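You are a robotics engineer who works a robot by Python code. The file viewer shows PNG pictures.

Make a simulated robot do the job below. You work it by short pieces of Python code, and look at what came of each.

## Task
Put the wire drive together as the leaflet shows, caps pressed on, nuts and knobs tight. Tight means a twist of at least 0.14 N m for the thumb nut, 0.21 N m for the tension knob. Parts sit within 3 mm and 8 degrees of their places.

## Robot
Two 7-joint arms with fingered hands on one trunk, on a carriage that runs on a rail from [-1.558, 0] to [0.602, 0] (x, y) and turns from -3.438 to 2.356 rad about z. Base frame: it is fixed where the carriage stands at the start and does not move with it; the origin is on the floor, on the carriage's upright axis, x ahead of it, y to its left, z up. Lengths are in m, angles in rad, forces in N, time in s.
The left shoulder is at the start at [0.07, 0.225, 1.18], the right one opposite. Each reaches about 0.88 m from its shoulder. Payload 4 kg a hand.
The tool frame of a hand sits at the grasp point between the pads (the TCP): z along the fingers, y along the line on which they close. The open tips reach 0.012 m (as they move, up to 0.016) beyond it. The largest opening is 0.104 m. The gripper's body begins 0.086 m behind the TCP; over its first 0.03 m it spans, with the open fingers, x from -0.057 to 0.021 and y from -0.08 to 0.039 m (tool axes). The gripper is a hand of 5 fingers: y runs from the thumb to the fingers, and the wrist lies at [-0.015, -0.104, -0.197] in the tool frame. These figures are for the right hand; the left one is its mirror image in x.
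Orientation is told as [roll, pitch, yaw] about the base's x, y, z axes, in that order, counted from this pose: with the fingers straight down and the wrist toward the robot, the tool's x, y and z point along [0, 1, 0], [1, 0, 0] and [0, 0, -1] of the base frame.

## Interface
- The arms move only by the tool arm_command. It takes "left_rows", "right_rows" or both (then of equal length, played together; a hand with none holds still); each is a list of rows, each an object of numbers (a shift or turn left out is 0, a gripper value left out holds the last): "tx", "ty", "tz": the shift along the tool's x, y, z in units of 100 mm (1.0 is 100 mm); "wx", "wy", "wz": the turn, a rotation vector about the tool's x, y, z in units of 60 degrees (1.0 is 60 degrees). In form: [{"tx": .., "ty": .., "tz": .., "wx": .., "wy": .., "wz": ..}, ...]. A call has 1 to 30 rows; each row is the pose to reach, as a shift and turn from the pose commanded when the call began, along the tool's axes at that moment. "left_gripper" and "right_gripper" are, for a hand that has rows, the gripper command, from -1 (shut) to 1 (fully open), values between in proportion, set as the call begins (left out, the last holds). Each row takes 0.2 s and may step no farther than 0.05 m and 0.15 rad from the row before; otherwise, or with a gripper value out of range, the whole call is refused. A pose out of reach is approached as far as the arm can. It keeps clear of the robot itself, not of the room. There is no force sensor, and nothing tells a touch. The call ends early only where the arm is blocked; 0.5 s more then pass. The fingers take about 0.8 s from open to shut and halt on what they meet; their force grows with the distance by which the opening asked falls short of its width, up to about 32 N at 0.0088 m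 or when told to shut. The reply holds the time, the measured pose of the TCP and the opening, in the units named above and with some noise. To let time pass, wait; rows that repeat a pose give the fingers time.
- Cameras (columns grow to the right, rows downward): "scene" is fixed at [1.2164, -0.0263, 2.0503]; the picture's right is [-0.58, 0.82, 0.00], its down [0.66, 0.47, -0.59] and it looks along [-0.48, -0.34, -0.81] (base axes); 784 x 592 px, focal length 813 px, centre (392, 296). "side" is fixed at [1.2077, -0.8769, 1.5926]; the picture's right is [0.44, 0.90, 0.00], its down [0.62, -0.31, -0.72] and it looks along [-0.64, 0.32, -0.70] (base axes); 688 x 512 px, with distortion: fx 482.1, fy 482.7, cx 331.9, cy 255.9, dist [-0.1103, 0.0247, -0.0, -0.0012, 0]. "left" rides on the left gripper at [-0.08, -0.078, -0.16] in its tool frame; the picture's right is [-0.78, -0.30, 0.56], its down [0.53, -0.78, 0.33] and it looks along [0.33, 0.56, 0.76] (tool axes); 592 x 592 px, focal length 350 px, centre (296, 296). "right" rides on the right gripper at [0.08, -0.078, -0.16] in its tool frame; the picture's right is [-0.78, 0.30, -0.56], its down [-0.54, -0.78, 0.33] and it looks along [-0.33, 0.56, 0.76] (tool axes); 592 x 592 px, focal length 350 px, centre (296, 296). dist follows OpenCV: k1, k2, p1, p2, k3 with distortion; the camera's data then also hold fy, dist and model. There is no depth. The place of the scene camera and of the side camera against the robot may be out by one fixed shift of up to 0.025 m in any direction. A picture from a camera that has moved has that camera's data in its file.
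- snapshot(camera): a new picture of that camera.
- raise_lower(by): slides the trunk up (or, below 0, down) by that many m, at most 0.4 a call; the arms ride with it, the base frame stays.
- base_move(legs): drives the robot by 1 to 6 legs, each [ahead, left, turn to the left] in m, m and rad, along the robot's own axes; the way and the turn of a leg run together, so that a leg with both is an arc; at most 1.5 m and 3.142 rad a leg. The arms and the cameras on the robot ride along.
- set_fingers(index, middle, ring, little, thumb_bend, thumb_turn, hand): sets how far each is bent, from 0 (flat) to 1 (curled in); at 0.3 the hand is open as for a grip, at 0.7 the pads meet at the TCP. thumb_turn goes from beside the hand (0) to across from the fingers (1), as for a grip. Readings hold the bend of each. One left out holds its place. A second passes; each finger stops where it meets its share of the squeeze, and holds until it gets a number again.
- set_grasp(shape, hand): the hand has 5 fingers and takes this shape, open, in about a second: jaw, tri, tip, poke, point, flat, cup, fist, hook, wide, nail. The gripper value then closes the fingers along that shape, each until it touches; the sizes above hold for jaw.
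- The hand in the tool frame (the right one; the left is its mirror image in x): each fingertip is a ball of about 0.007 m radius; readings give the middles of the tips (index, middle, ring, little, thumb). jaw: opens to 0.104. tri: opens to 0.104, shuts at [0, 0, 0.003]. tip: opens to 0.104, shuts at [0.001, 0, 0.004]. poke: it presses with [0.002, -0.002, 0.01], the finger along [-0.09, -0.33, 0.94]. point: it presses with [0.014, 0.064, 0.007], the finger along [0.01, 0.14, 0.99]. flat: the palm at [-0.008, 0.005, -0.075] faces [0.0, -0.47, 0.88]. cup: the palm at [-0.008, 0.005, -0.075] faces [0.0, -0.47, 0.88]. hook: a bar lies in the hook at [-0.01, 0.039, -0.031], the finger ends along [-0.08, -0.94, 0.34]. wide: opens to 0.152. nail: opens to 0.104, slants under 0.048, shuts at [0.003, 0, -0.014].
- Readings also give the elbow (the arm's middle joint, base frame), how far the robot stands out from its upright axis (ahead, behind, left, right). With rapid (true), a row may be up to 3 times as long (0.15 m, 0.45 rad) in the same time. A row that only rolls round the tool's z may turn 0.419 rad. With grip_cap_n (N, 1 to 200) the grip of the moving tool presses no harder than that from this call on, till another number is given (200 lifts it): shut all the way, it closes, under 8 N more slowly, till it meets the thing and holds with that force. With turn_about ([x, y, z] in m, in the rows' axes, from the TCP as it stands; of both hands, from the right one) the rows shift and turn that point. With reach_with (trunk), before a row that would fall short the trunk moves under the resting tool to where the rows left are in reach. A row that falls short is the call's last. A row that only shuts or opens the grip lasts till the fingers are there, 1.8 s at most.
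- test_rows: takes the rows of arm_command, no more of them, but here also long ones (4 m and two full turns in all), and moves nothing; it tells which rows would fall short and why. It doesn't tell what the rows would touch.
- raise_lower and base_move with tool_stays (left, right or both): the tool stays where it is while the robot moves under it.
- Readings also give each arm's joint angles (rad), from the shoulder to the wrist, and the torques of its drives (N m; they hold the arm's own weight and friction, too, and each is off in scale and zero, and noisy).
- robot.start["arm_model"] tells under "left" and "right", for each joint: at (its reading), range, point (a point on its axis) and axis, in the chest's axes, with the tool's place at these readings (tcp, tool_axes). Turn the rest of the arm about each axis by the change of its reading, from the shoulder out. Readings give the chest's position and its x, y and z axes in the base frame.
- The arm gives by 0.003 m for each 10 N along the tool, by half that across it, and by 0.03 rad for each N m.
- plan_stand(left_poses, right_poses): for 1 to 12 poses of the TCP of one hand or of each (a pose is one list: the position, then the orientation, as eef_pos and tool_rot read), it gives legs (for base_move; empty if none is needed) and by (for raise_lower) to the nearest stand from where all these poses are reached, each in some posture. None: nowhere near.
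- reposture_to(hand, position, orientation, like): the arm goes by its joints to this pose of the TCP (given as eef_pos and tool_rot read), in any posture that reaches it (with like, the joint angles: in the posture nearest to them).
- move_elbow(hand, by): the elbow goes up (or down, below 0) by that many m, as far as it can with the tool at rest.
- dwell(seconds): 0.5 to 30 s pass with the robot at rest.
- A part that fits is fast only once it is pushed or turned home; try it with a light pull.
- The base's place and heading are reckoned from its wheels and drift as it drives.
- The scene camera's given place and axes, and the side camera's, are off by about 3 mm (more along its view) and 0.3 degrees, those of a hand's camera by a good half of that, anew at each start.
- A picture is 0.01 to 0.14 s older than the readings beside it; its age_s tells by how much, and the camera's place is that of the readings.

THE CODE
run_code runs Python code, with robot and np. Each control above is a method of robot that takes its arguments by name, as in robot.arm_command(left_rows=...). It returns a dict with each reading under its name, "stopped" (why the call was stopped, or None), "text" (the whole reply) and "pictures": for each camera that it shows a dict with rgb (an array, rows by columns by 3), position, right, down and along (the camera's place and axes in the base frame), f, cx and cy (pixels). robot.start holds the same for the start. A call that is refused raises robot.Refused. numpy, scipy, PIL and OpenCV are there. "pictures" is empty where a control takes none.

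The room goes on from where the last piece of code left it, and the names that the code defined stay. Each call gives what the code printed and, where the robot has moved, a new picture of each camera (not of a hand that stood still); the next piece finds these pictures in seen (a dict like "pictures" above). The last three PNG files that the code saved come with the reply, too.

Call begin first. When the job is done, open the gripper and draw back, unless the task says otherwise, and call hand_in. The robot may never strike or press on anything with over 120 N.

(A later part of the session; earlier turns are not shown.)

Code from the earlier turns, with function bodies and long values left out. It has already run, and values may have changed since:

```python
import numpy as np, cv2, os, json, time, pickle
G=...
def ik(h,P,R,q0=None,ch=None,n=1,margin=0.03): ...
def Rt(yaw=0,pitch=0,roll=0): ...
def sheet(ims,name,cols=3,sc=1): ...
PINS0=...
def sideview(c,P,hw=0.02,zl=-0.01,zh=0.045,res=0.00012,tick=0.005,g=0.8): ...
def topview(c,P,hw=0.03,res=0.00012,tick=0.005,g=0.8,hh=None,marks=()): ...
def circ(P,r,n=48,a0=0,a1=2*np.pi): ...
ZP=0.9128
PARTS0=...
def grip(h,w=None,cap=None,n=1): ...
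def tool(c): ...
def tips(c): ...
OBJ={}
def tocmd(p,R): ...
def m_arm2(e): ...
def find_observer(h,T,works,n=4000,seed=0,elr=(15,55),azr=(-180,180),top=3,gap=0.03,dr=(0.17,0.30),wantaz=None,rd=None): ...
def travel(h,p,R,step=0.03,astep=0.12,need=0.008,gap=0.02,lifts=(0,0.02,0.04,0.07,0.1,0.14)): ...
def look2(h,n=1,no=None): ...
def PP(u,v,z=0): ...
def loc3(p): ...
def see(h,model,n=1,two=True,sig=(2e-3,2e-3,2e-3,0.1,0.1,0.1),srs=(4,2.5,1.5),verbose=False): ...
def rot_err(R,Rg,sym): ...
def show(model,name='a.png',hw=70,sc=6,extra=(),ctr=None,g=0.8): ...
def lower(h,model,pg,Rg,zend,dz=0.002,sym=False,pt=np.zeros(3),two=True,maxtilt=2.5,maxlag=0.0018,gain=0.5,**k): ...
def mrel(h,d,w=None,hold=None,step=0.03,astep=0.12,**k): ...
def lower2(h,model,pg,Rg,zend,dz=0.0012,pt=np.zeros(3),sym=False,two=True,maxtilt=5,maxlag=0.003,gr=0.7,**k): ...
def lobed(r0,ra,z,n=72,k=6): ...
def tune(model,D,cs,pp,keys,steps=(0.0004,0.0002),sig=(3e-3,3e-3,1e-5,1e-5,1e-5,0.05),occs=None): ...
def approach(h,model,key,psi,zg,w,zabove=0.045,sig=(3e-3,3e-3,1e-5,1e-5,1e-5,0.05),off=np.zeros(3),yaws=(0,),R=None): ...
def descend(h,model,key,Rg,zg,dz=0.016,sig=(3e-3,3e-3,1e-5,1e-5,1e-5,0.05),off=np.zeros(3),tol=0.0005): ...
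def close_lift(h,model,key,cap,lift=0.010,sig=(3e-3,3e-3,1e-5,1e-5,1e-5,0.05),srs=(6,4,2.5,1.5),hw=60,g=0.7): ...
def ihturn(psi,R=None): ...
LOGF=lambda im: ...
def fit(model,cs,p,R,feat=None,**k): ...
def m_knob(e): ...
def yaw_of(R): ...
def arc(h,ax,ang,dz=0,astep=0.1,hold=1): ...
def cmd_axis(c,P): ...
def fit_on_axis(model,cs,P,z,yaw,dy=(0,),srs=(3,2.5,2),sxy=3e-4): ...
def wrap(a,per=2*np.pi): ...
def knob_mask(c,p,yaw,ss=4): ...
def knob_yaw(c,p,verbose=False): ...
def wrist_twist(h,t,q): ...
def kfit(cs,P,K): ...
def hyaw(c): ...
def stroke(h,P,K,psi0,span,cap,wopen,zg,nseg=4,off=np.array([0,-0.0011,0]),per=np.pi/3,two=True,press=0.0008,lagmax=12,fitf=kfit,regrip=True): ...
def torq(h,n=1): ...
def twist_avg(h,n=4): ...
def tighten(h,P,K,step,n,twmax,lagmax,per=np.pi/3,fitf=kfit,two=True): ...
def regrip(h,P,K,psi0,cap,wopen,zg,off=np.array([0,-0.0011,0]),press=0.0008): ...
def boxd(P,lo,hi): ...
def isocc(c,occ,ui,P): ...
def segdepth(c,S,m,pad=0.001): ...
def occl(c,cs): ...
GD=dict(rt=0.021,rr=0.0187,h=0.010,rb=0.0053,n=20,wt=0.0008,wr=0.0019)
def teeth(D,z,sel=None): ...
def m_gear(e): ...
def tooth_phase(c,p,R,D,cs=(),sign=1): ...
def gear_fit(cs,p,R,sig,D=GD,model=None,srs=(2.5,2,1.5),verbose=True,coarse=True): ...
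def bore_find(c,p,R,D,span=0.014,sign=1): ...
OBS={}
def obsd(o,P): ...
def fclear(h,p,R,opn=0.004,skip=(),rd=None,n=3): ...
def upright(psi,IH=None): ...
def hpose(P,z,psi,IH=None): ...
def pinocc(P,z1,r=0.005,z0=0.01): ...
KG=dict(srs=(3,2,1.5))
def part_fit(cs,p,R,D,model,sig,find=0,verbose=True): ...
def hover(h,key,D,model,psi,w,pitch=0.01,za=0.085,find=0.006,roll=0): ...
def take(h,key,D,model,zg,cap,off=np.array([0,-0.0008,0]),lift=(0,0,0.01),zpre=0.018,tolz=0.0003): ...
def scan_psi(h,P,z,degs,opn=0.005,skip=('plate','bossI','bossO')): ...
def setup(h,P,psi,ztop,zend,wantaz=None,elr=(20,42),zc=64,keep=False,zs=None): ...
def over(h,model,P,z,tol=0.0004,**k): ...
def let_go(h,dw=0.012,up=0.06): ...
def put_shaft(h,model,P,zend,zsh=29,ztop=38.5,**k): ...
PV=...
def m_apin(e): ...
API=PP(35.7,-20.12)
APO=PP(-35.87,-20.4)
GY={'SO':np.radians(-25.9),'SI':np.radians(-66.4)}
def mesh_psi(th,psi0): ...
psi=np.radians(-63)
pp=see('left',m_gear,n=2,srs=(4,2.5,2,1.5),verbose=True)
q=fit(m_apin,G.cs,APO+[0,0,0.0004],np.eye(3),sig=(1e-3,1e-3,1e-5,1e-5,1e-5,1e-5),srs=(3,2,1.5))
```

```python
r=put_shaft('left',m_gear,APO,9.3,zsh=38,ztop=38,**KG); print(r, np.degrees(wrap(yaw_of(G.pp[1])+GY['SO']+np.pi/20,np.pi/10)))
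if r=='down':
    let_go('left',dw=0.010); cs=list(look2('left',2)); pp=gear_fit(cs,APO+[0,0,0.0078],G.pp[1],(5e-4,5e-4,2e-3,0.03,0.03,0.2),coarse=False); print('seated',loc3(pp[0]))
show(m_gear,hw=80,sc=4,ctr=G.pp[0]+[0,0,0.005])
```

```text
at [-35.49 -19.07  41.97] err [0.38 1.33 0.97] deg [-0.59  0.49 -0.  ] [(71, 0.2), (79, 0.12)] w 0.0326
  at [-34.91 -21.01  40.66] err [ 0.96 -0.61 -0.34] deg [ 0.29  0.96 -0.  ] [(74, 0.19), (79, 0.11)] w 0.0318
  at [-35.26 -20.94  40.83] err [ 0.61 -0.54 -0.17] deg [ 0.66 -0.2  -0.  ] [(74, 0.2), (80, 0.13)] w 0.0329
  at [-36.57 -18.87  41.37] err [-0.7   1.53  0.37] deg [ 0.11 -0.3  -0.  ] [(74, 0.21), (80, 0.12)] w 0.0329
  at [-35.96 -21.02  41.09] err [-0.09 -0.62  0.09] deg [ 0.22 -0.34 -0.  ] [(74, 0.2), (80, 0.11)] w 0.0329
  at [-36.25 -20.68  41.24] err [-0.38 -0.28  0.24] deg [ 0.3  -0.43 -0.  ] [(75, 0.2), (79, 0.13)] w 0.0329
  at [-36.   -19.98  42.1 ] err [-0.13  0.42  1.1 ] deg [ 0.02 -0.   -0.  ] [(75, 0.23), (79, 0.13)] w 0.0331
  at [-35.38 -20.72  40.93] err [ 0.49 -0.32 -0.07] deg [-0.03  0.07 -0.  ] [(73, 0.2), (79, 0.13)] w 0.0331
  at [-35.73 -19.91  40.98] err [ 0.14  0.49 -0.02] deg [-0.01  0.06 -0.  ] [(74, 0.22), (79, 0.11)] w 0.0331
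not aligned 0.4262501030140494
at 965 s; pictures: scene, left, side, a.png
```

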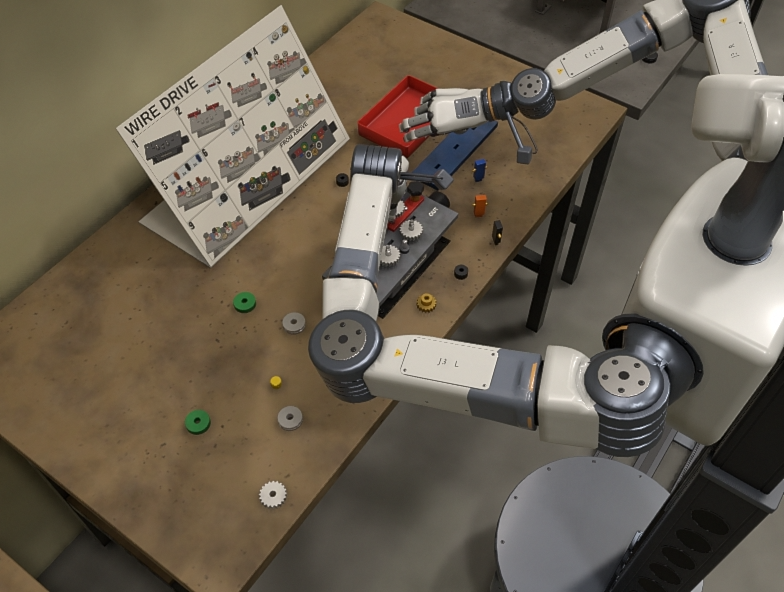

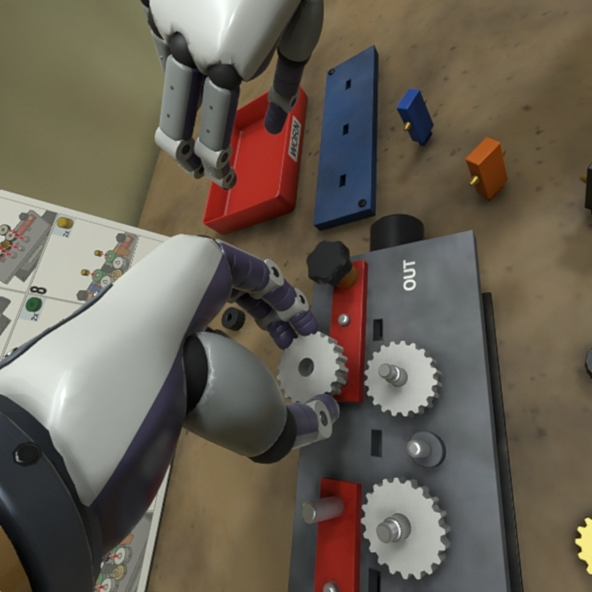

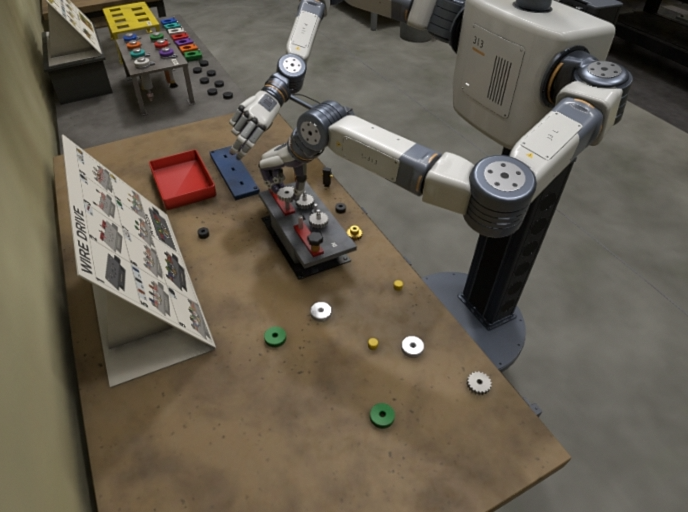

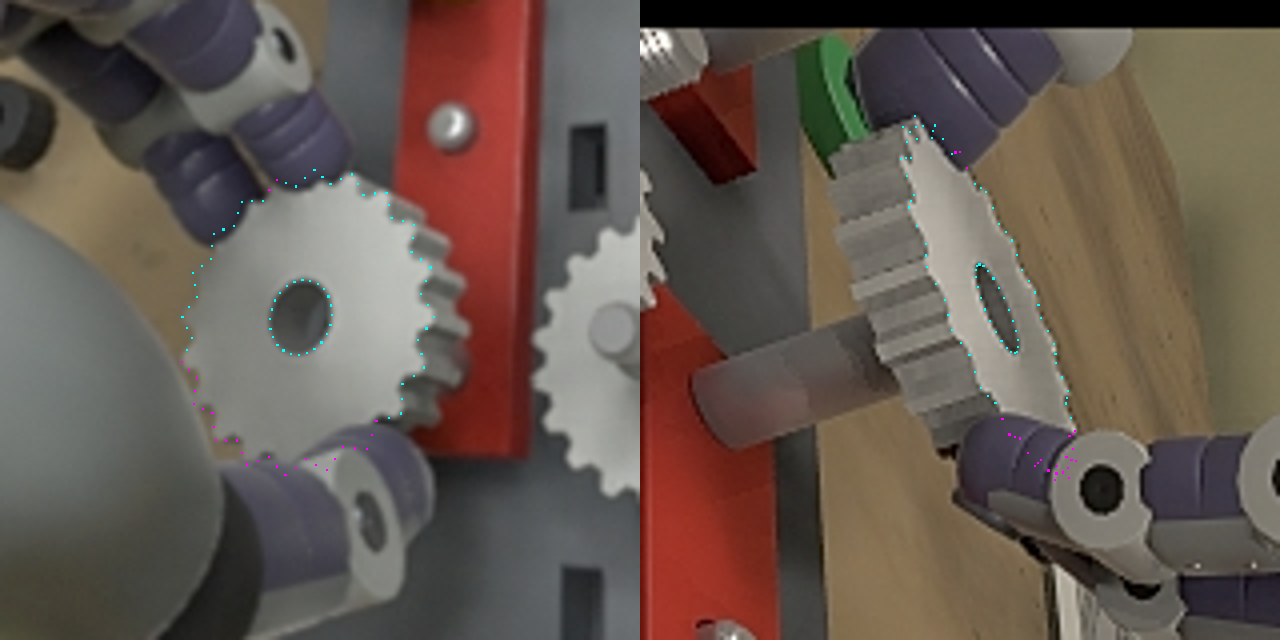

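```python
def down_pin(h,model,P,zend,zsh,**k):
    r=lower(h,model,P,np.eye(3),max(zsh-5,zend),dz=0.002,sym=True,maxlag=0.0018,gain=0.4,maxtilt=3,**k)
    if r!='down' or zend>=zsh-5: return r
    return lower(h,model,P,np.eye(3),zend,dz=0.004,sym=True,maxlag=0.0022,maxtilt=3,gain=0.4,**k)
r=down_pin('left',m_gear,APO,9.3,38,**KG); print(r, np.degrees(wrap(yaw_of(G.pp[1])+GY['SO']+np.pi/20,np.pi/10)))
if r=='down':
    let_go('left',dw=0.010); cs=list(look2('left',2)); pp=gear_fit(cs,APO+[0,0,0.0078],G.pp[1],(5e-4,5e-4,2e-3,0.03,0.03,0.2),coarse=False); print('seated',loc3(pp[0]))
show(m_gear,hw=80,sc=4,ctr=G.pp[0]+[0,0,0.005])
```

```text
at [-36.35 -20.47  39.04] lag 0.06 deg [-0.05  0.01 -0.  ] [(75, 0.23), (80, 0.12)] w 0.0331 F [-0.8 -1.  -1.4]
  at [-35.53 -20.7   37.43] lag 0.44 deg [ 0.01 -0.02 -0.  ] [(74, 0.22), (80, 0.13)] w 0.0331 F [-0.   0.3  0.8]
  at [-35.68 -20.72  35.05] lag 0.07 deg [ 0.03 -0.07 -0.  ] [(75, 0.24), (80, 0.11)] w 0.0331 F [-0.2 -0.5 -1. ]
  at [-35.66 -20.66  33.11] lag 0.11 deg [-0.92 -0.51  0.  ] [(74, 0.21), (80, 0.12)] w 0.0331 F [-0.6  0.2 -0.7]
  at [-35.67 -20.76  28.69] lag -0.41 deg [-2.41 -0.08  0.  ] [(69, 0.16), (76, 0.15)] w 0.0335 F [-0.3 -0.1 -0.9]
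  at [-35.89 -20.9   25.01] lag -0.10 deg [-1.64 -0.38  0.  ] [(58, 0.12), (66, 0.15)] w 0.0341 F [-0.5  0.2 -0.6]
  at [-35.96 -20.88  22.04] lag 0.93 deg [-1.88 -0.38  0.  ] [(50, 0.18), (58, 0.17)] w 0.0341 F [-0.9  1.1 -0.5]
  at [-35.67 -20.53  17.48] lag 0.37 deg [-1.02  0.07 -0.  ] [(50, 0.19), (59, 0.16)] w 0.0338 F [ 0.   2.7 -1.1]
  at [-35.58 -20.49  13.45] lag 0.34 deg [-1.26 -0.1   0.  ] [(53, 0.2), (61, 0.18)] w 0.0335 F [-1.   1.7 -2.5]
  at [-35.62 -20.54   9.63] lag 0.33 deg [-1.43 -0.26  0.  ] [(51, 0.17), (59, 0.15)] w 0.0335 F [-1.9  2.7 -2.2]
down 0.1348954163547688
fit p [ 0.4163 -0.5908  0.9205] rv deg [ -0.     0.14 -65.03] n/med [(73, 0.13), (83, 0.13)]
seated [-35.74 -20.35   7.75]
at 976 s; pictures: scene, left, side, a.png
```

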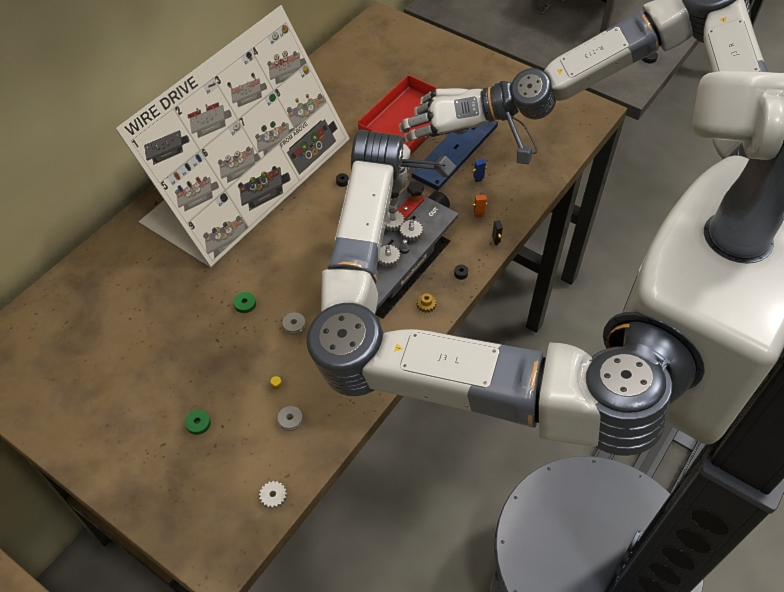

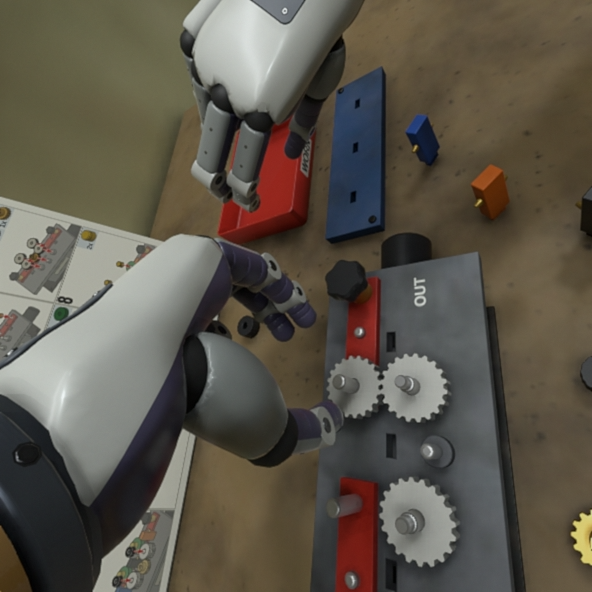

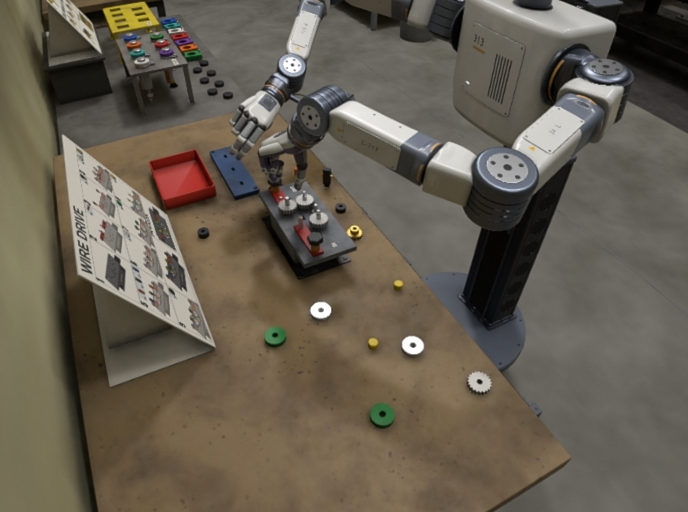

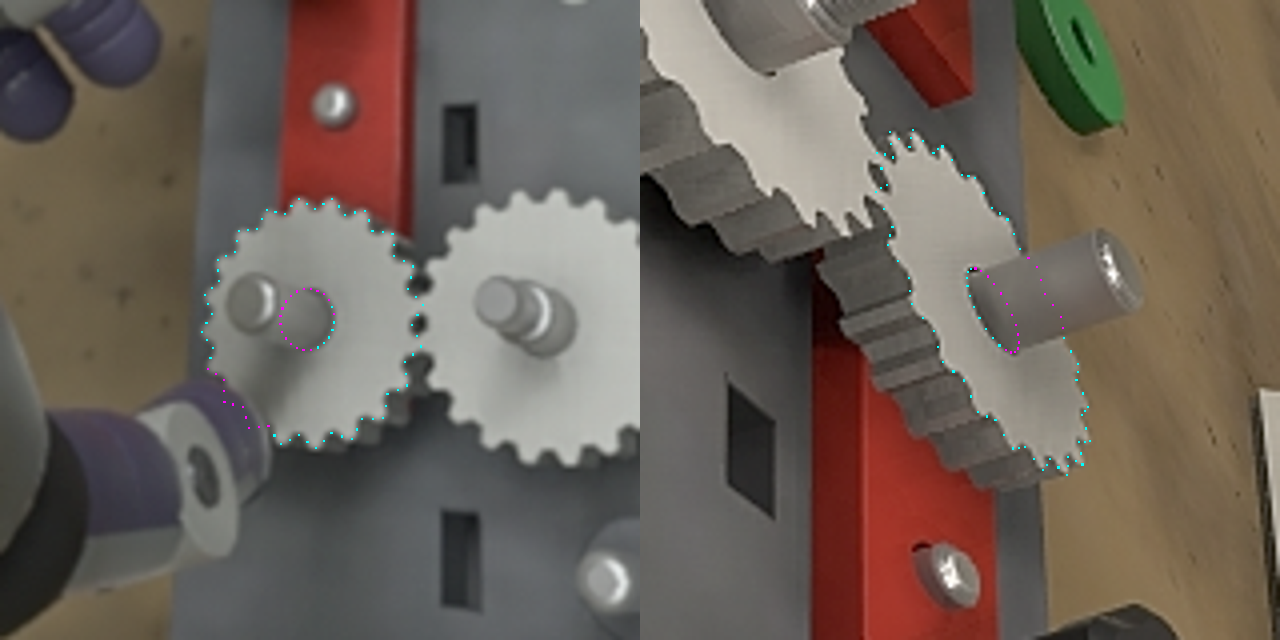

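```python
OBS['gAO']=('c',-35.9,-20.4,20,7,17.8); PINS0.append((-0.036,-0.0204,0.023,0.018)); G.occS=[]
mrel('left',[0.02,0,0.015])
travel('left',np.array([0.72,-0.54,1.0]),Rt(-0.3),step=0.03,astep=0.1)
hover('left','gearA',GD,m_gear,np.radians(10),0.045); 
take('left','gearA',GD,m_gear,0.0127,6)
```

```text
fit p [ 0.9247 -0.4531  0.8507] rv deg [0.   0.   2.23] n/med [(104, 0.09)]
moved by [-1.3  0.9 -0. ] n 203
servo left it 0 err mm [ 0.42 -0.67 -0.43] mrad [-2.5  2.3  0.9]
fit p [ 0.9247 -0.4531  0.8507] rv deg [0.   0.   2.15] n/med [(85, 0.16)]
servo left it 0 err mm [-0.27  0.34  0.03] mrad [-2.   1.7  1. ]
fit p [ 0.9255 -0.4535  0.8507] rv deg [0.   0.   2.97] n/med [(69, 0.12)]
shut 0.0327 in hand [ 0.99 -0.16 13.05] [9.  9.3 9.5]
fit p [ 0.9261 -0.4534  0.8606] rv deg [ 1.23 -1.69  3.03] n/med [(69, 0.15)]
lifted 9.9 0.0327 in hand [ 1.4  -0.22 13.27]
at 988 s; pictures: scene, left, side, a.png
```

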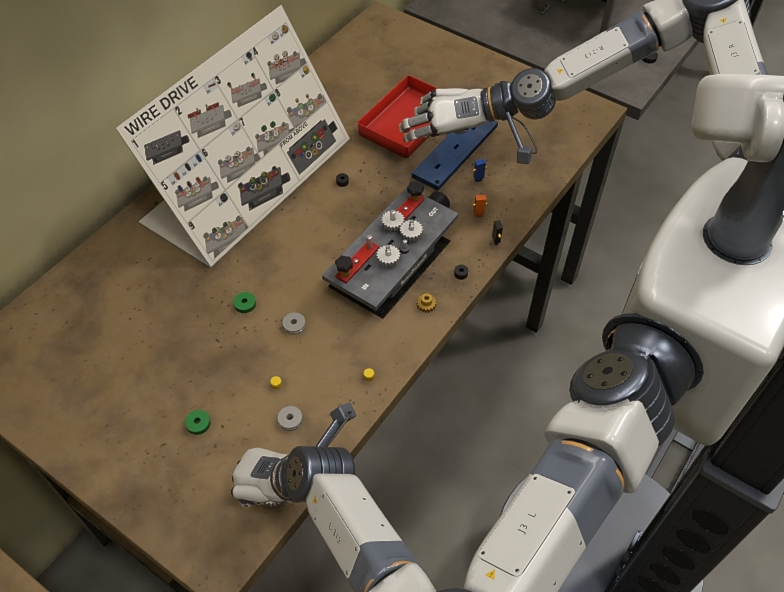

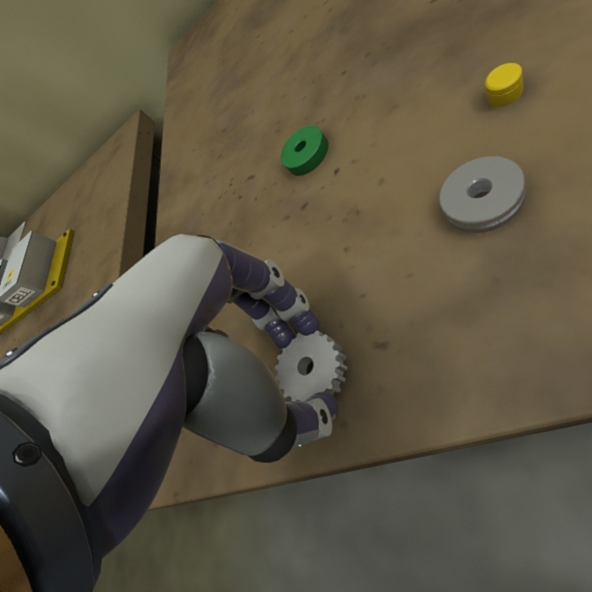

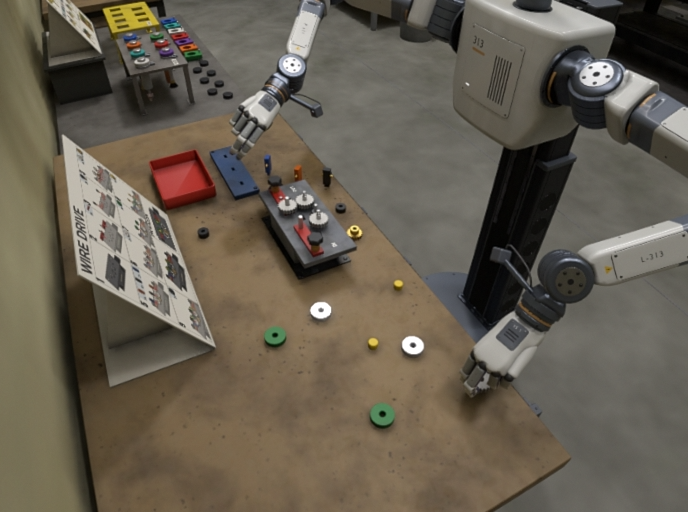

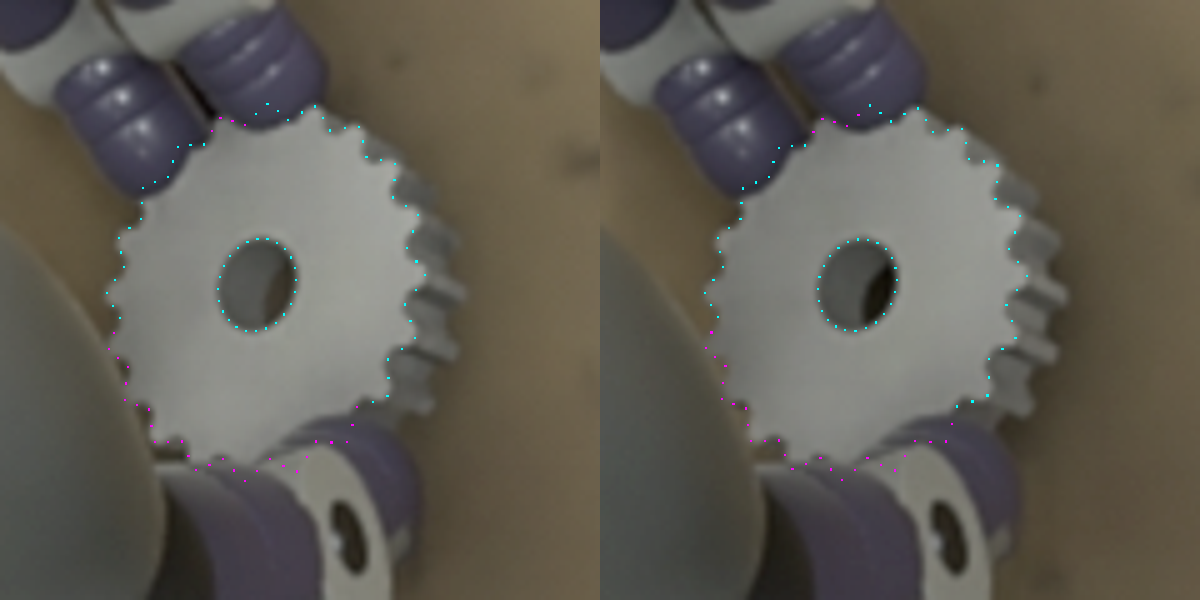

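```python
mrel('left',[0,0,0.03],step=0.01,hold=0); mrel('left',[0,0,0.085],step=0.02)
travel('left',np.array([0.70,-0.57,1.0]),Rt(-0.3),step=0.025,astep=0.08)
see('left',m_gear,two=False,verbose=True,sig=(1e-3,1e-3,1e-3,0.03,0.03,0.05),**KG); print(G.last['left_gripper_width'])
scan_psi('left',API,9.3,(-75,-70,-65,-60,-55,-50,-45),skip=('plate','armI'))
psi=mesh_psi(-GY['SI']-np.pi/20,np.radians(-61)); print(np.degrees(psi))
setup('left',API,psi,38,9.5,wantaz=165)
pp=see('left',m_gear,n=2,srs=(4,2.5,2,1.5),verbose=True); print(G.IH[0]*1000,(((tips(G.cs[0])-pp[0])@pp[1])[[0,1,4]]*1000).round(1),[c['n'] for c in G.cs])
show(m_gear,hw=90,sc=4,ctr=API+[0,0,0.045],extra=[circ(API+[0,0,0.038],0.004,24),circ(API+[0,0,0.0079],0.005,24)])
```

```text
fit p [ 0.7005 -0.5721  0.9881] rv deg [  1.82  -0.69 -24.65] n/med [(70, 0.12)]
0.032
-75 0.0 [ 1.17  0.48 -1.17  1.44  1.51 -1.12 -0.5 ] [('pivI', 3.9), ('gAO', 8.2), ('knobI', 10.3)]
-70 0.0 [ 1.16  0.49 -1.17  1.48  1.44 -1.09 -0.38] [('pivI', 5.8), ('gAO', 8.4), ('gSI', 10.6)]
-65 0.0 [ 1.18  0.51 -1.21  1.52  1.39 -1.05 -0.24] [('pivI', 8.0), ('gSI', 8.5), ('gAO', 9.1)]
-60 0.0 [ 1.19  0.53 -1.24  1.56  1.32 -1.02 -0.1 ] [('gSI', 6.3), ('gAO', 10.3), ('pivI', 10.3)]
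-55 0.0 [ 1.2   0.54 -1.27  1.6   1.25 -1.    0.04] [('gSI', 4.1), ('gAO', 11.9), ('apinI', 12.1)]
-50 0.0 [ 1.21  0.54 -1.29  1.63  1.17 -1.    0.18] [('gSI', 1.9), ('apinI', 12.1), ('gAO', 14.0)]
-45 0.0 [ 1.22  0.54 -1.31  1.66  1.09 -1.01  0.32] [('gSI', -0.4), ('apinI', 12.1), ('bossI', 12.5)]
-60.87952835629016
obs score 1.21 dist 0.221 el 22 az 164 ang 72 blk 0.00 [192.  98.] [ 0.3802 -0.6943  0.9515] [ 1.65  0.6  -2.06  1.37 -0.24  0.27  1.26]
fit p [ 0.4859 -0.592   0.9796] rv deg [ -2.06   0.74 -67.61] n/med [(68, 0.16), (35, 0.12)]
[ 0.5926 -0.6173 13.7297] [[ -7.4 -24.2   9.8]
 [ 10.5 -22.    9.7]
 [ -4.2  23.2   8.7]] [128, 47]
at 998 s; pictures: scene, right, left, side, a.png
```

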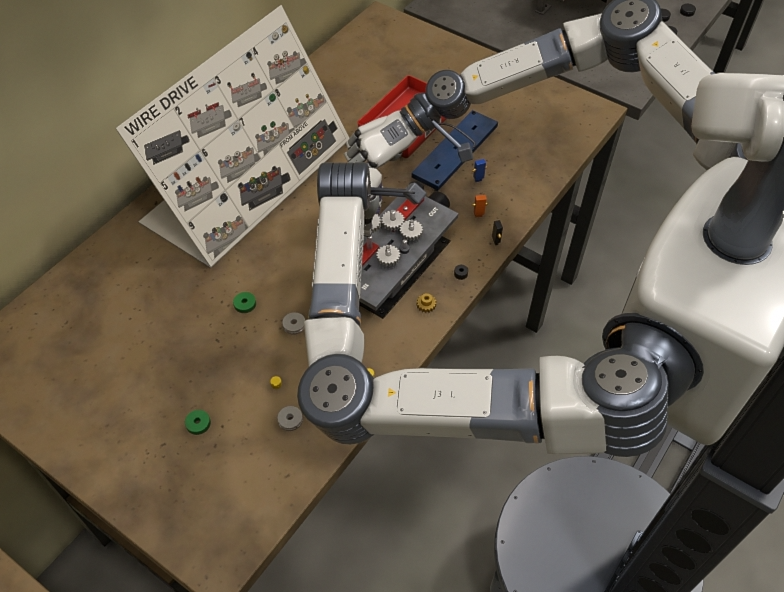

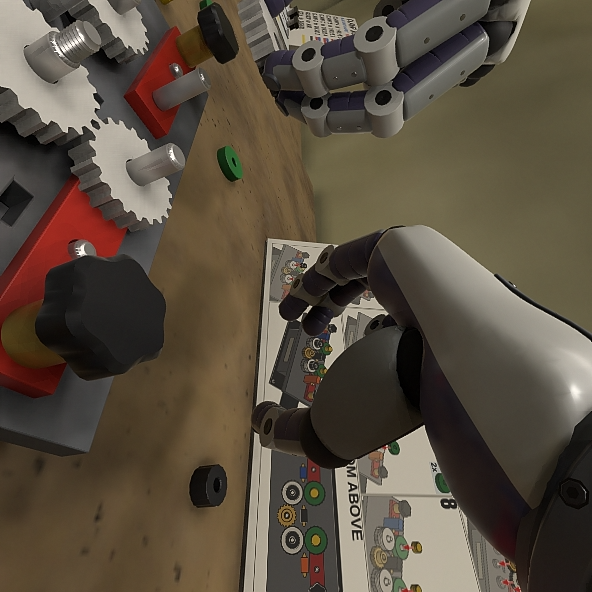

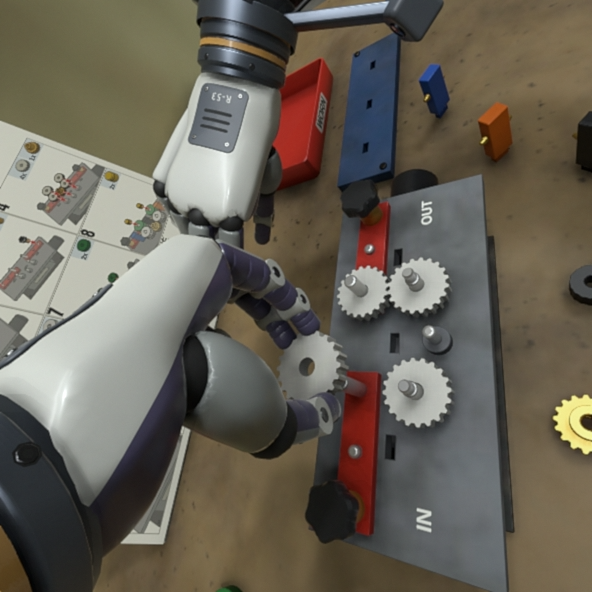

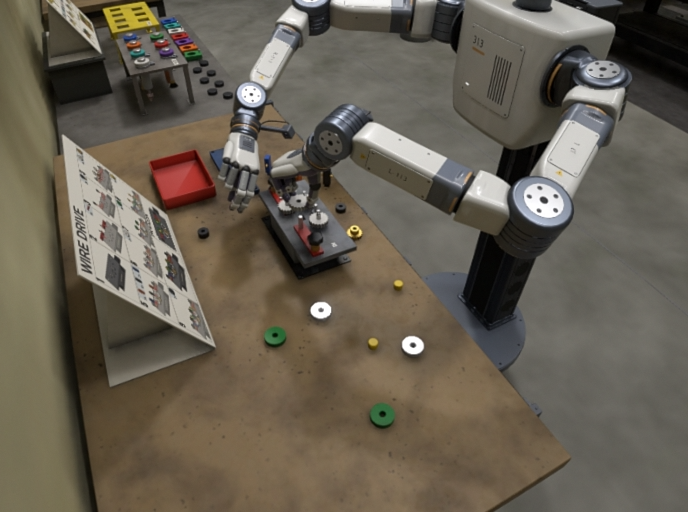

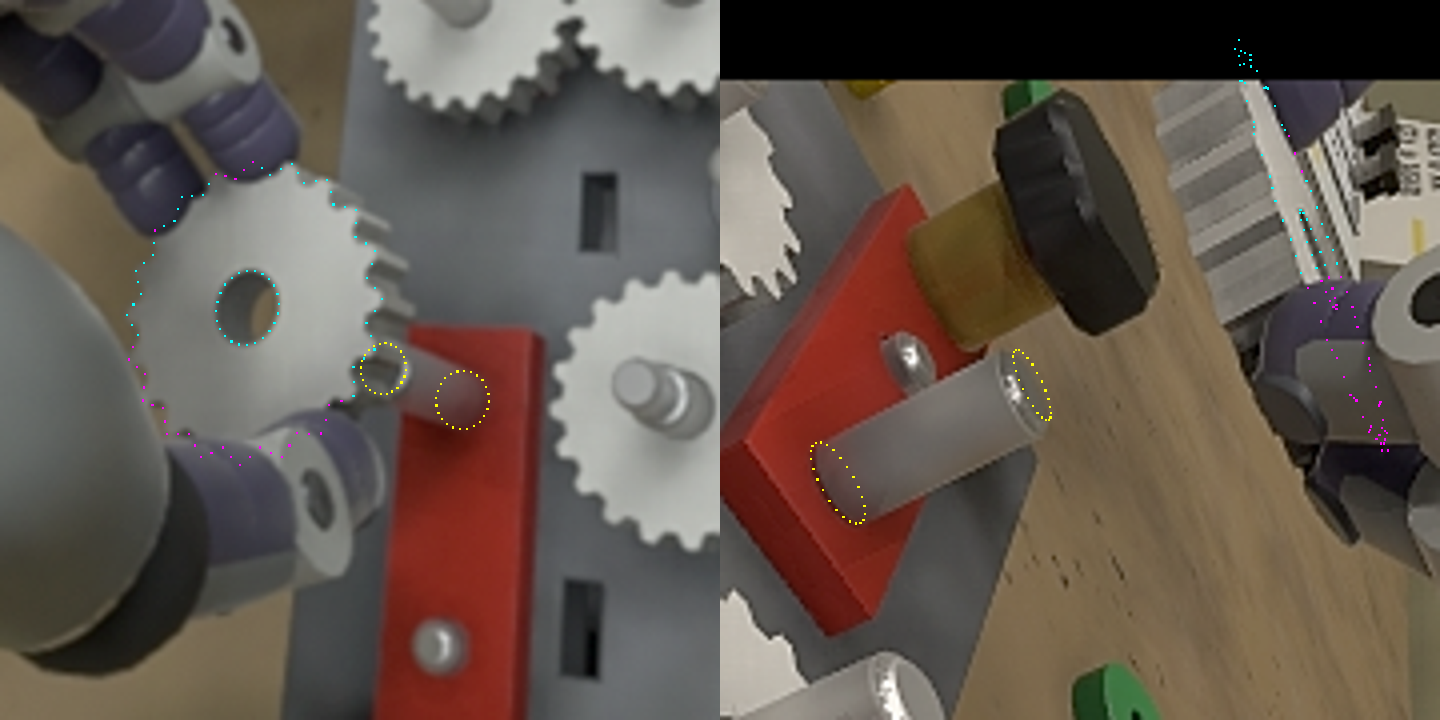

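```python
src='''
def center(h,model,P,z,tol=0.0006,n=7,tolr=0.014,**k):
    "bring the held part over P at the height z (mm), with a low gain against the scatter of single moves"
    mrel(h,np.r_[(P-G.pp[0])[:2],0],step=0.006,hold=0); mrel(h,[0,0,ZP+z/1000+0.0005-G.pp[0][2]],step=0.006); pg=np.r_[P[:2],ZP+z/1000]
    for i in range(n+1):
        p,R=see(h,model,**k); e=pg-p; w=rot_err(R,np.eye(3),True)
        print('  at',loc3(p),'err',(-e*1000).round(2),'deg',np.degrees(-w).round(2),[(a,round(b,2)) for a,b in G.fitq],'w',G.last[h+'_gripper_width'])
        if np.hypot(*e[:2])<tol and abs(e[2])<0.0013 and np.linalg.norm(w)<tolr: return True
        if i==n or np.linalg.norm(e)>0.01 or np.linalg.norm(w)>0.2 or G.fitq[0][0]<20: return False
        if np.linalg.norm(w)<tolr*0.6: w=w*0
        g=0.85 if i==0 or np.linalg.norm(e)>0.002 else 0.55
        mrel(h,g*e-0.85*np.cross(w,p-tool(G.cs[0])[0]),0.85*w,step=0.005,astep=0.04)
def down_pin(h,model,P,zend,zsh,**k):
    r=lower(h,model,P,np.eye(3),max(zsh-5,zend),dz=0.002,sym=True,maxlag=0.0018,gain=0.4,maxtilt=3,**k)
    if r!='down' or zend>=zsh-5: return r
    return lower(h,model,P,np.eye(3),zend,dz=0.004,sym=True,maxlag=0.0022,maxtilt=3,gain=0.4,**k)
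'''
open('lib30.py','w').write(src); exec(src)
G.occS=pinocc(API,0.038)
r=center('left',m_gear,API,41,**KG) and down_pin('left',m_gear,API,9.0,38,**KG); print(r, np.degrees(wrap(yaw_of(G.pp[1])+GY['SI']+np.pi/20,np.pi/10)))
if r=='down':
    let_go('left',dw=0.010); cs=list(look2('left',2)); pp=gear_fit(cs,API+[0,0,0.0078],G.pp[1],(5e-4,5e-4,2e-3,0.03,0.03,0.2),coarse=False); print('seated',loc3(pp[0]))
show(m_gear,hw=80,sc=4,ctr=G.pp[0]+[0,0,0.005])
```

```text
at [ 36.76 -20.49  41.15] err [ 1.06 -0.37  0.15] deg [ 0.8   1.47 -0.  ] [(69, 0.2), (57, 0.18)] w 0.0323
  at [ 35.69 -20.67  41.28] err [-0.01 -0.55  0.28] deg [ 0.26  0.44 -0.  ] [(68, 0.19), (58, 0.15)] w 0.0323
  at [ 35.84 -20.36  39.13] lag -0.15 deg [ 0.39  0.3  -0.  ] [(69, 0.2), (59, 0.21)] w 0.0323 F [-0.7  0.   0.3]
  at [ 35.82 -20.63  37.09] lag -0.19 deg [ 0.17  0.36 -0.  ] [(67, 0.22), (58, 0.11)] w 0.0323 F [-0.8 -0.3 -0.6]
  at [ 35.86 -20.66  35.45] lag 0.17 deg [ 0.1   0.42 -0.  ] [(68, 0.22), (58, 0.11)] w 0.0323 F [-0.3  0.2 -0.2]
  at [ 35.75 -20.11  34.14] lag 0.86 deg [-2.86  0.1  -0.  ] [(69, 0.24), (60, 0.13)] w 0.0325 F [-0.3  1.1 -1. ]
  at [ 35.66 -19.99  32.99] lag -0.01 deg [-2.38  0.65 -0.  ] [(69, 0.23), (62, 0.16)] w 0.0325 F [-0.4  0.9 -0.3]
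  at [ 35.82 -20.11  29.22] lag 0.23 deg [-0.76  0.73 -0.  ] [(68, 0.21), (62, 0.1)] w 0.0331 F [ 0.3 -0.2  0.6]
  at [ 36.06 -20.38  25.07] lag 0.08 deg [-0.61  0.75 -0.  ] [(57, 0.18), (52, 0.14)] w 0.0331 F [-0.4 -0.8 -0.7]
  at [ 35.47 -20.09  21.62] lag 0.63 deg [-0.87  0.59 -0.  ] [(56, 0.16), (48, 0.16)] w 0.0331 F [-0.5  1.1 -0.4]
  at [ 35.41 -20.12  17.14] lag 0.16 deg [-0.9   1.22 -0.  ] [(49, 0.17), (49, 0.12)] w 0.0325 F [-0.9 -0.3 -0.5]
  at [ 35.55 -20.27  13.19] lag 0.20 deg [-2.11  0.92 -0.  ] [(56, 0.2), (51, 0.19)] w 0.0309 F [-0.1 -0.6  0.1]
  at [ 36.18 -20.43   8.17] lag -0.83 deg [-2.15  0.47 -0.  ] [(44, 0.2), (48, 0.19)] w 0.0308 F [ 0.2 -0.3 -0. ]
down -0.08093250289721084
fit p [ 0.488  -0.5906  0.9203] rv deg [ -0.11   0.08 -69.57] n/med [(74, 0.07), (85, 0.15)]
seated [ 35.97 -20.1    7.53]
at 1012 s; pictures: scene, left, side, a.png
```

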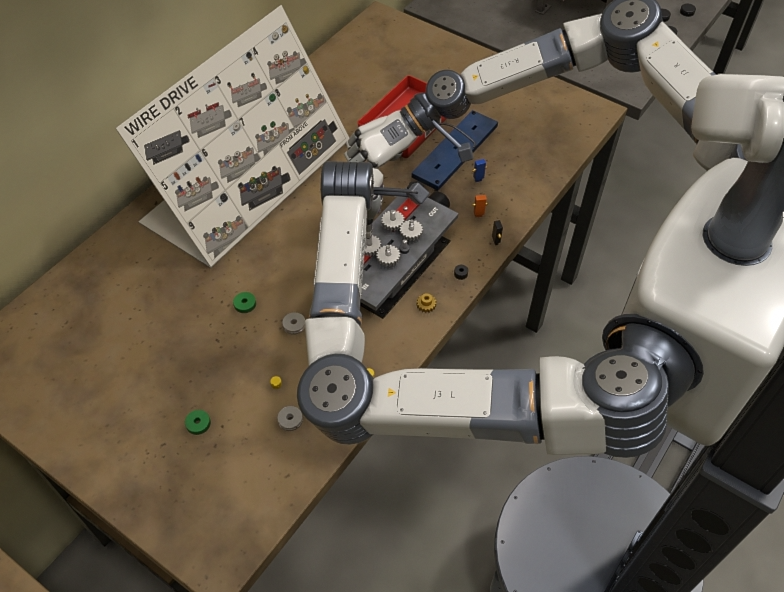

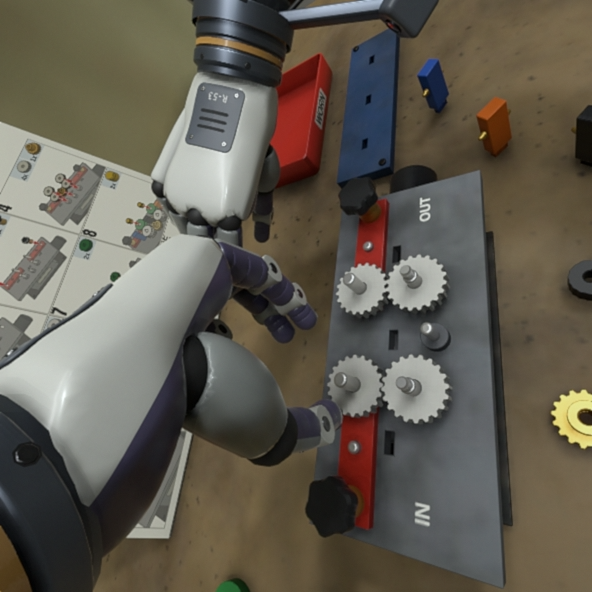

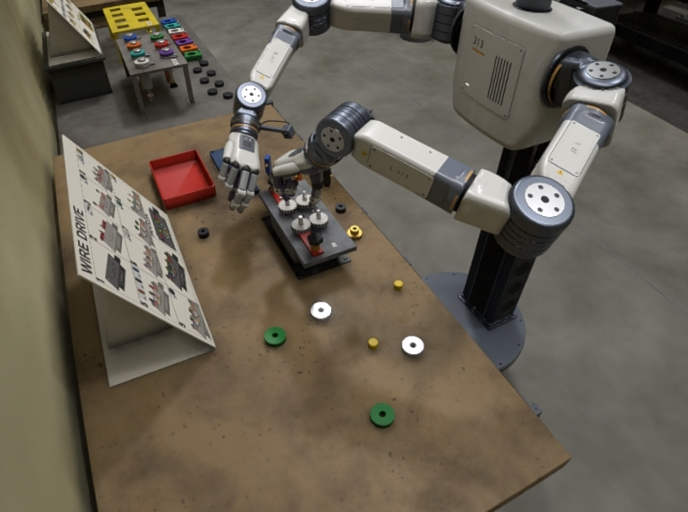

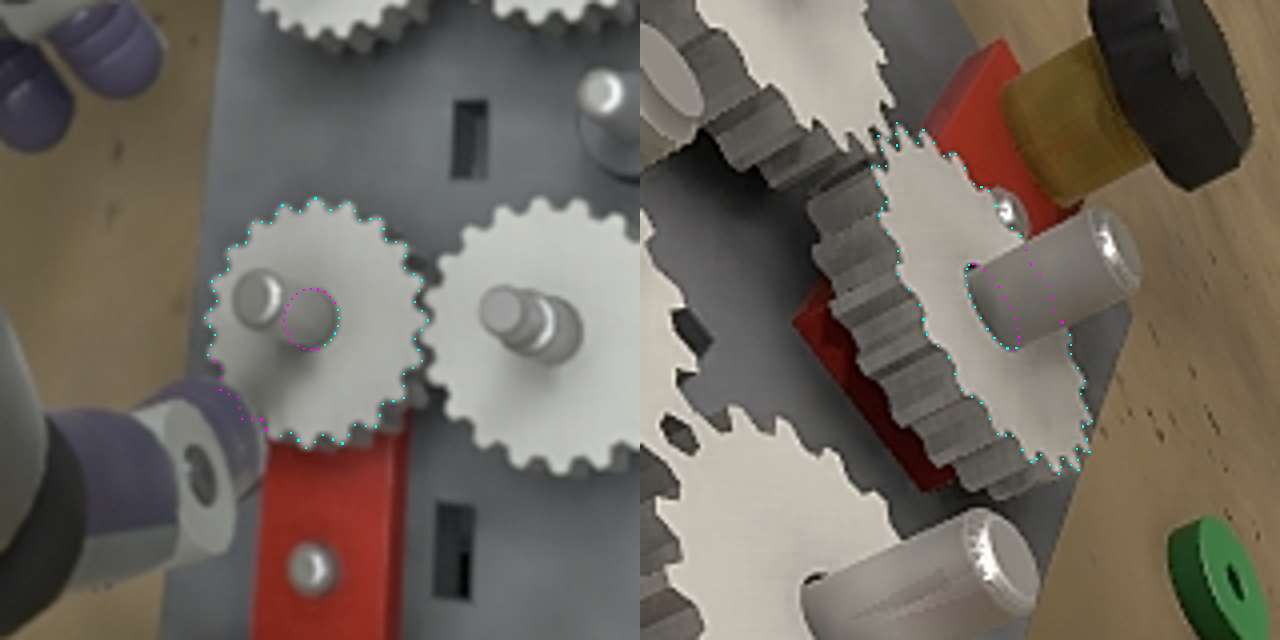

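```python
OBS['gAI']=('c',35.8,-20.2,20,7,17.6); PINS0.append((0.036,-0.0202,0.023,0.018)); G.occS=[]
grip('left',0.030); pP=PARTS0['brass']
for d in(-100,-90,-80,-70,-60,-50,50,60,70):
    for roll in (0,-0.15,0.15):
        R=Rt(np.radians(d),0.01,roll); e,q=ik('left',*tocmd(pP+[0,0,0.022],R))[0]; print(d,roll,round(e,4),q.round(2),fclear('left',pP+[0,0,0.022],R,opn=0,n=2))
```

```text
-100 0 0.0 [ 1.06  0.59 -1.29  1.72  1.6  -1.12 -0.78] [('plate', 1.4), ('gSI', 20.6)]
-100 -0.15 0.0 [ 1.05  0.53 -1.25  1.59  1.7  -1.25 -0.8 ] [('plate', -6.7), ('pshaft', 9.4)]
-100 0.15 0.0 [ 1.07  0.65 -1.34  1.84  1.48 -0.99 -0.75] [('plate', 10.1), ('gSI', 28.2)]
-90 0 0.0 [ 1.07  0.63 -1.33  1.8   1.5  -1.02 -0.56] [('plate', 1.6), ('pshaft', 20.8)]
-90 -0.15 0.0 [ 1.05  0.58 -1.27  1.68  1.63 -1.13 -0.61] [('plate', -6.7), ('pshaft', 7.4)]
-90 0.15 0.0 [ 1.09  0.68 -1.39  1.91  1.33 -0.92 -0.48] [('plate', 10.3), ('gSI', 28.5)]
-80 0 0.0 [ 1.08  0.67 -1.36  1.87  1.36 -0.95 -0.3 ] [('plate', -0.7), ('gSI', 19.0)]
-80 -0.15 0.0 [ 1.05  0.63 -1.3   1.76  1.53 -1.03 -0.39] [('plate', -8.8), ('gSI', 6.3)]
-80 0.15 0.0 [ 1.08  0.69 -1.4   1.97  1.14 -0.91 -0.2 ] [('plate', 7.8), ('gSI', 26.8)]
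-70 0 0.0 [ 1.06  0.68 -1.36  1.93  1.18 -0.94 -0.03] [('plate', -2.0), ('gSI', 16.2)]
-70 -0.15 0.0 [ 1.05  0.67 -1.33  1.83  1.39 -0.95 -0.14] [('plate', -8.8), ('gSI', 4.2)]
-70 0.15 0.0 [ 1.03  0.68 -1.37  2.02  0.95 -0.97  0.07] [('plate', 6.0), ('gSI', 23.5)]
-60 0 0.0 [ 1.01  0.68 -1.33  1.99  0.99 -0.99  0.23] [('plate', -2.3), ('gSI', 15.1)]
-60 -0.15 0.0 [ 1.03  0.69 -1.32  1.91  1.21 -0.93  0.13] [('plate', -8.8), ('gSI', 4.4)]
-60 0.15 0.0 [ 0.98  0.66 -1.34  2.06  0.78 -1.07  0.3 ] [('plate', 5.2), ('gSI', 21.5)]
-50 0 0.0 [ 0.95  0.66 -1.29  2.04  0.82 -1.08  0.46] [('plate', -2.1), ('gSI', 15.9)]
-50 -0.15 0.0 [ 0.97  0.69 -1.28  1.97  1.02 -0.98  0.39] [('plate', -8.7), ('gSI', 6.7)]
-50 0.15 0.0 [ 0.95  0.62 -1.32  2.09  0.63 -1.18  0.5 ] [('plate', 4.3), ('gSI', 21.2)]
50 0 0.0 [ 1.32  0.2  -1.72  1.82  0.89 -1.98  2.47] [('plate', 0.5), ('gSI', 30.8)]
50 -0.15 0.0 [ 1.24  0.26 -1.68  1.93  0.71 -1.98  2.52] [('plate', 4.1), ('gSI', 36.6)]
50 0.15 0.0 [ 1.38  0.13 -1.77  1.7   1.04 -1.98  2.4 ] [('plate', -3.0), ('gSI', 23.5)]
60 0 0.0 [ 1.37  0.15 -1.76  1.75  1.03 -1.98  2.64] [('plate', 5.8), ('gSI', 37.6)]
60 -0.15 0.0 [ 1.33  0.2  -1.75  1.85  0.89 -1.98  2.74] [('plate', 9.9), ('gSI', 43.8)]
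60 0.15 0.0 [ 1.41  0.1  -1.79  1.63  1.17 -1.98  2.54] [('plate', 1.9), ('gSI', 28.2)]
70 0 0.0 [ 1.4   0.11 -1.79  1.67  1.16 -1.98  2.79] [('plate', 12.0), ('gSI', 43.4)]
70 -0.15 0.0 [ 1.38  0.15 -1.79  1.78  1.04 -1.98  2.91] [('plate', 15.8), ('gSI', 51.0)]
70 0.15 0.0 [ 1.43  0.07 -1.81  1.55  1.29 -1.98  2.67] [('plate', 7.5), ('gSI', 31.4)]
at 1013 s; pictures: scene, left, side
```

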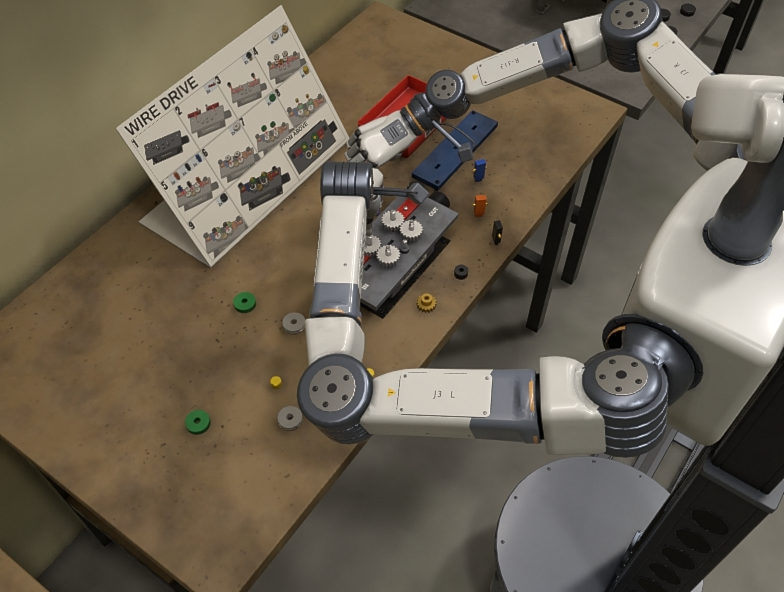

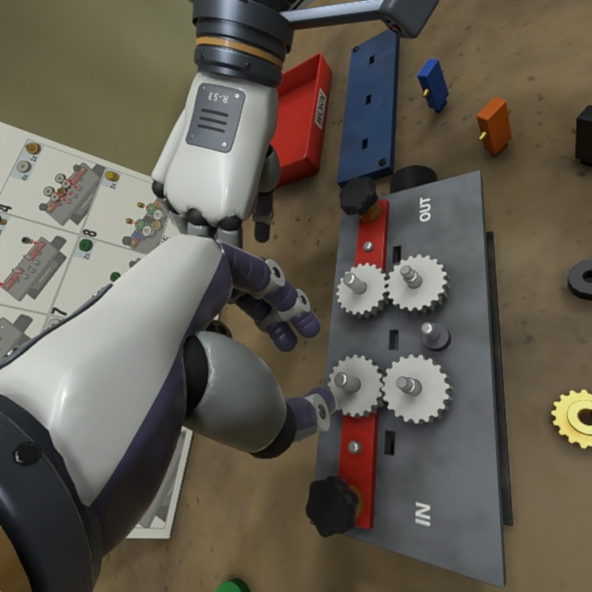

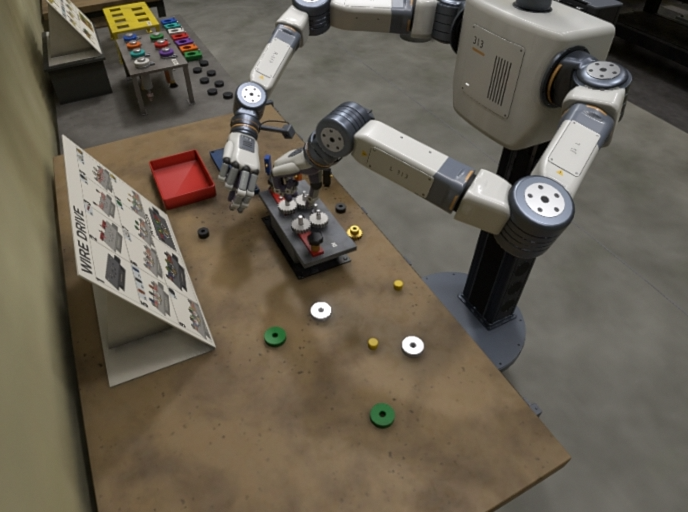

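```python
RgP=Rt(np.radians(-90),0.01,0.10)
travel('left',pP+[0,0.008,0.115],RgP,step=0.025)
ob=find_observer('right',[pP+[0,0,0.005],pP+[0,0,0.021],pP+[0,0.018,0.005],pP+[0,-0.018,0.005]],[(pP+[0,0,0.022],RgP),(pP+[0,0,0.115],RgP)],elr=(20,45),dr=(0.17,0.3),azr=(100,179),top=1)
travel('right',*ob[0])
cs=list(look2('left',3)); G.cs=cs; print([c['n'] for c in cs])
sheet([topview(cs[0],pP+[0,0,0.010],hw=0.03,res=0.0001),sideview(cs[1],pP,hw=0.03,zl=-0.02,zh=0.04,res=0.0001)],'a.png')
```

```text
no observer 13
Traceback (most recent call last):
  File "code125", line 4, in <module>
    travel('right',*ob[0])
                    ~~^^^
IndexError: list index out of range
at 1015 s; pictures: scene, left, side
```

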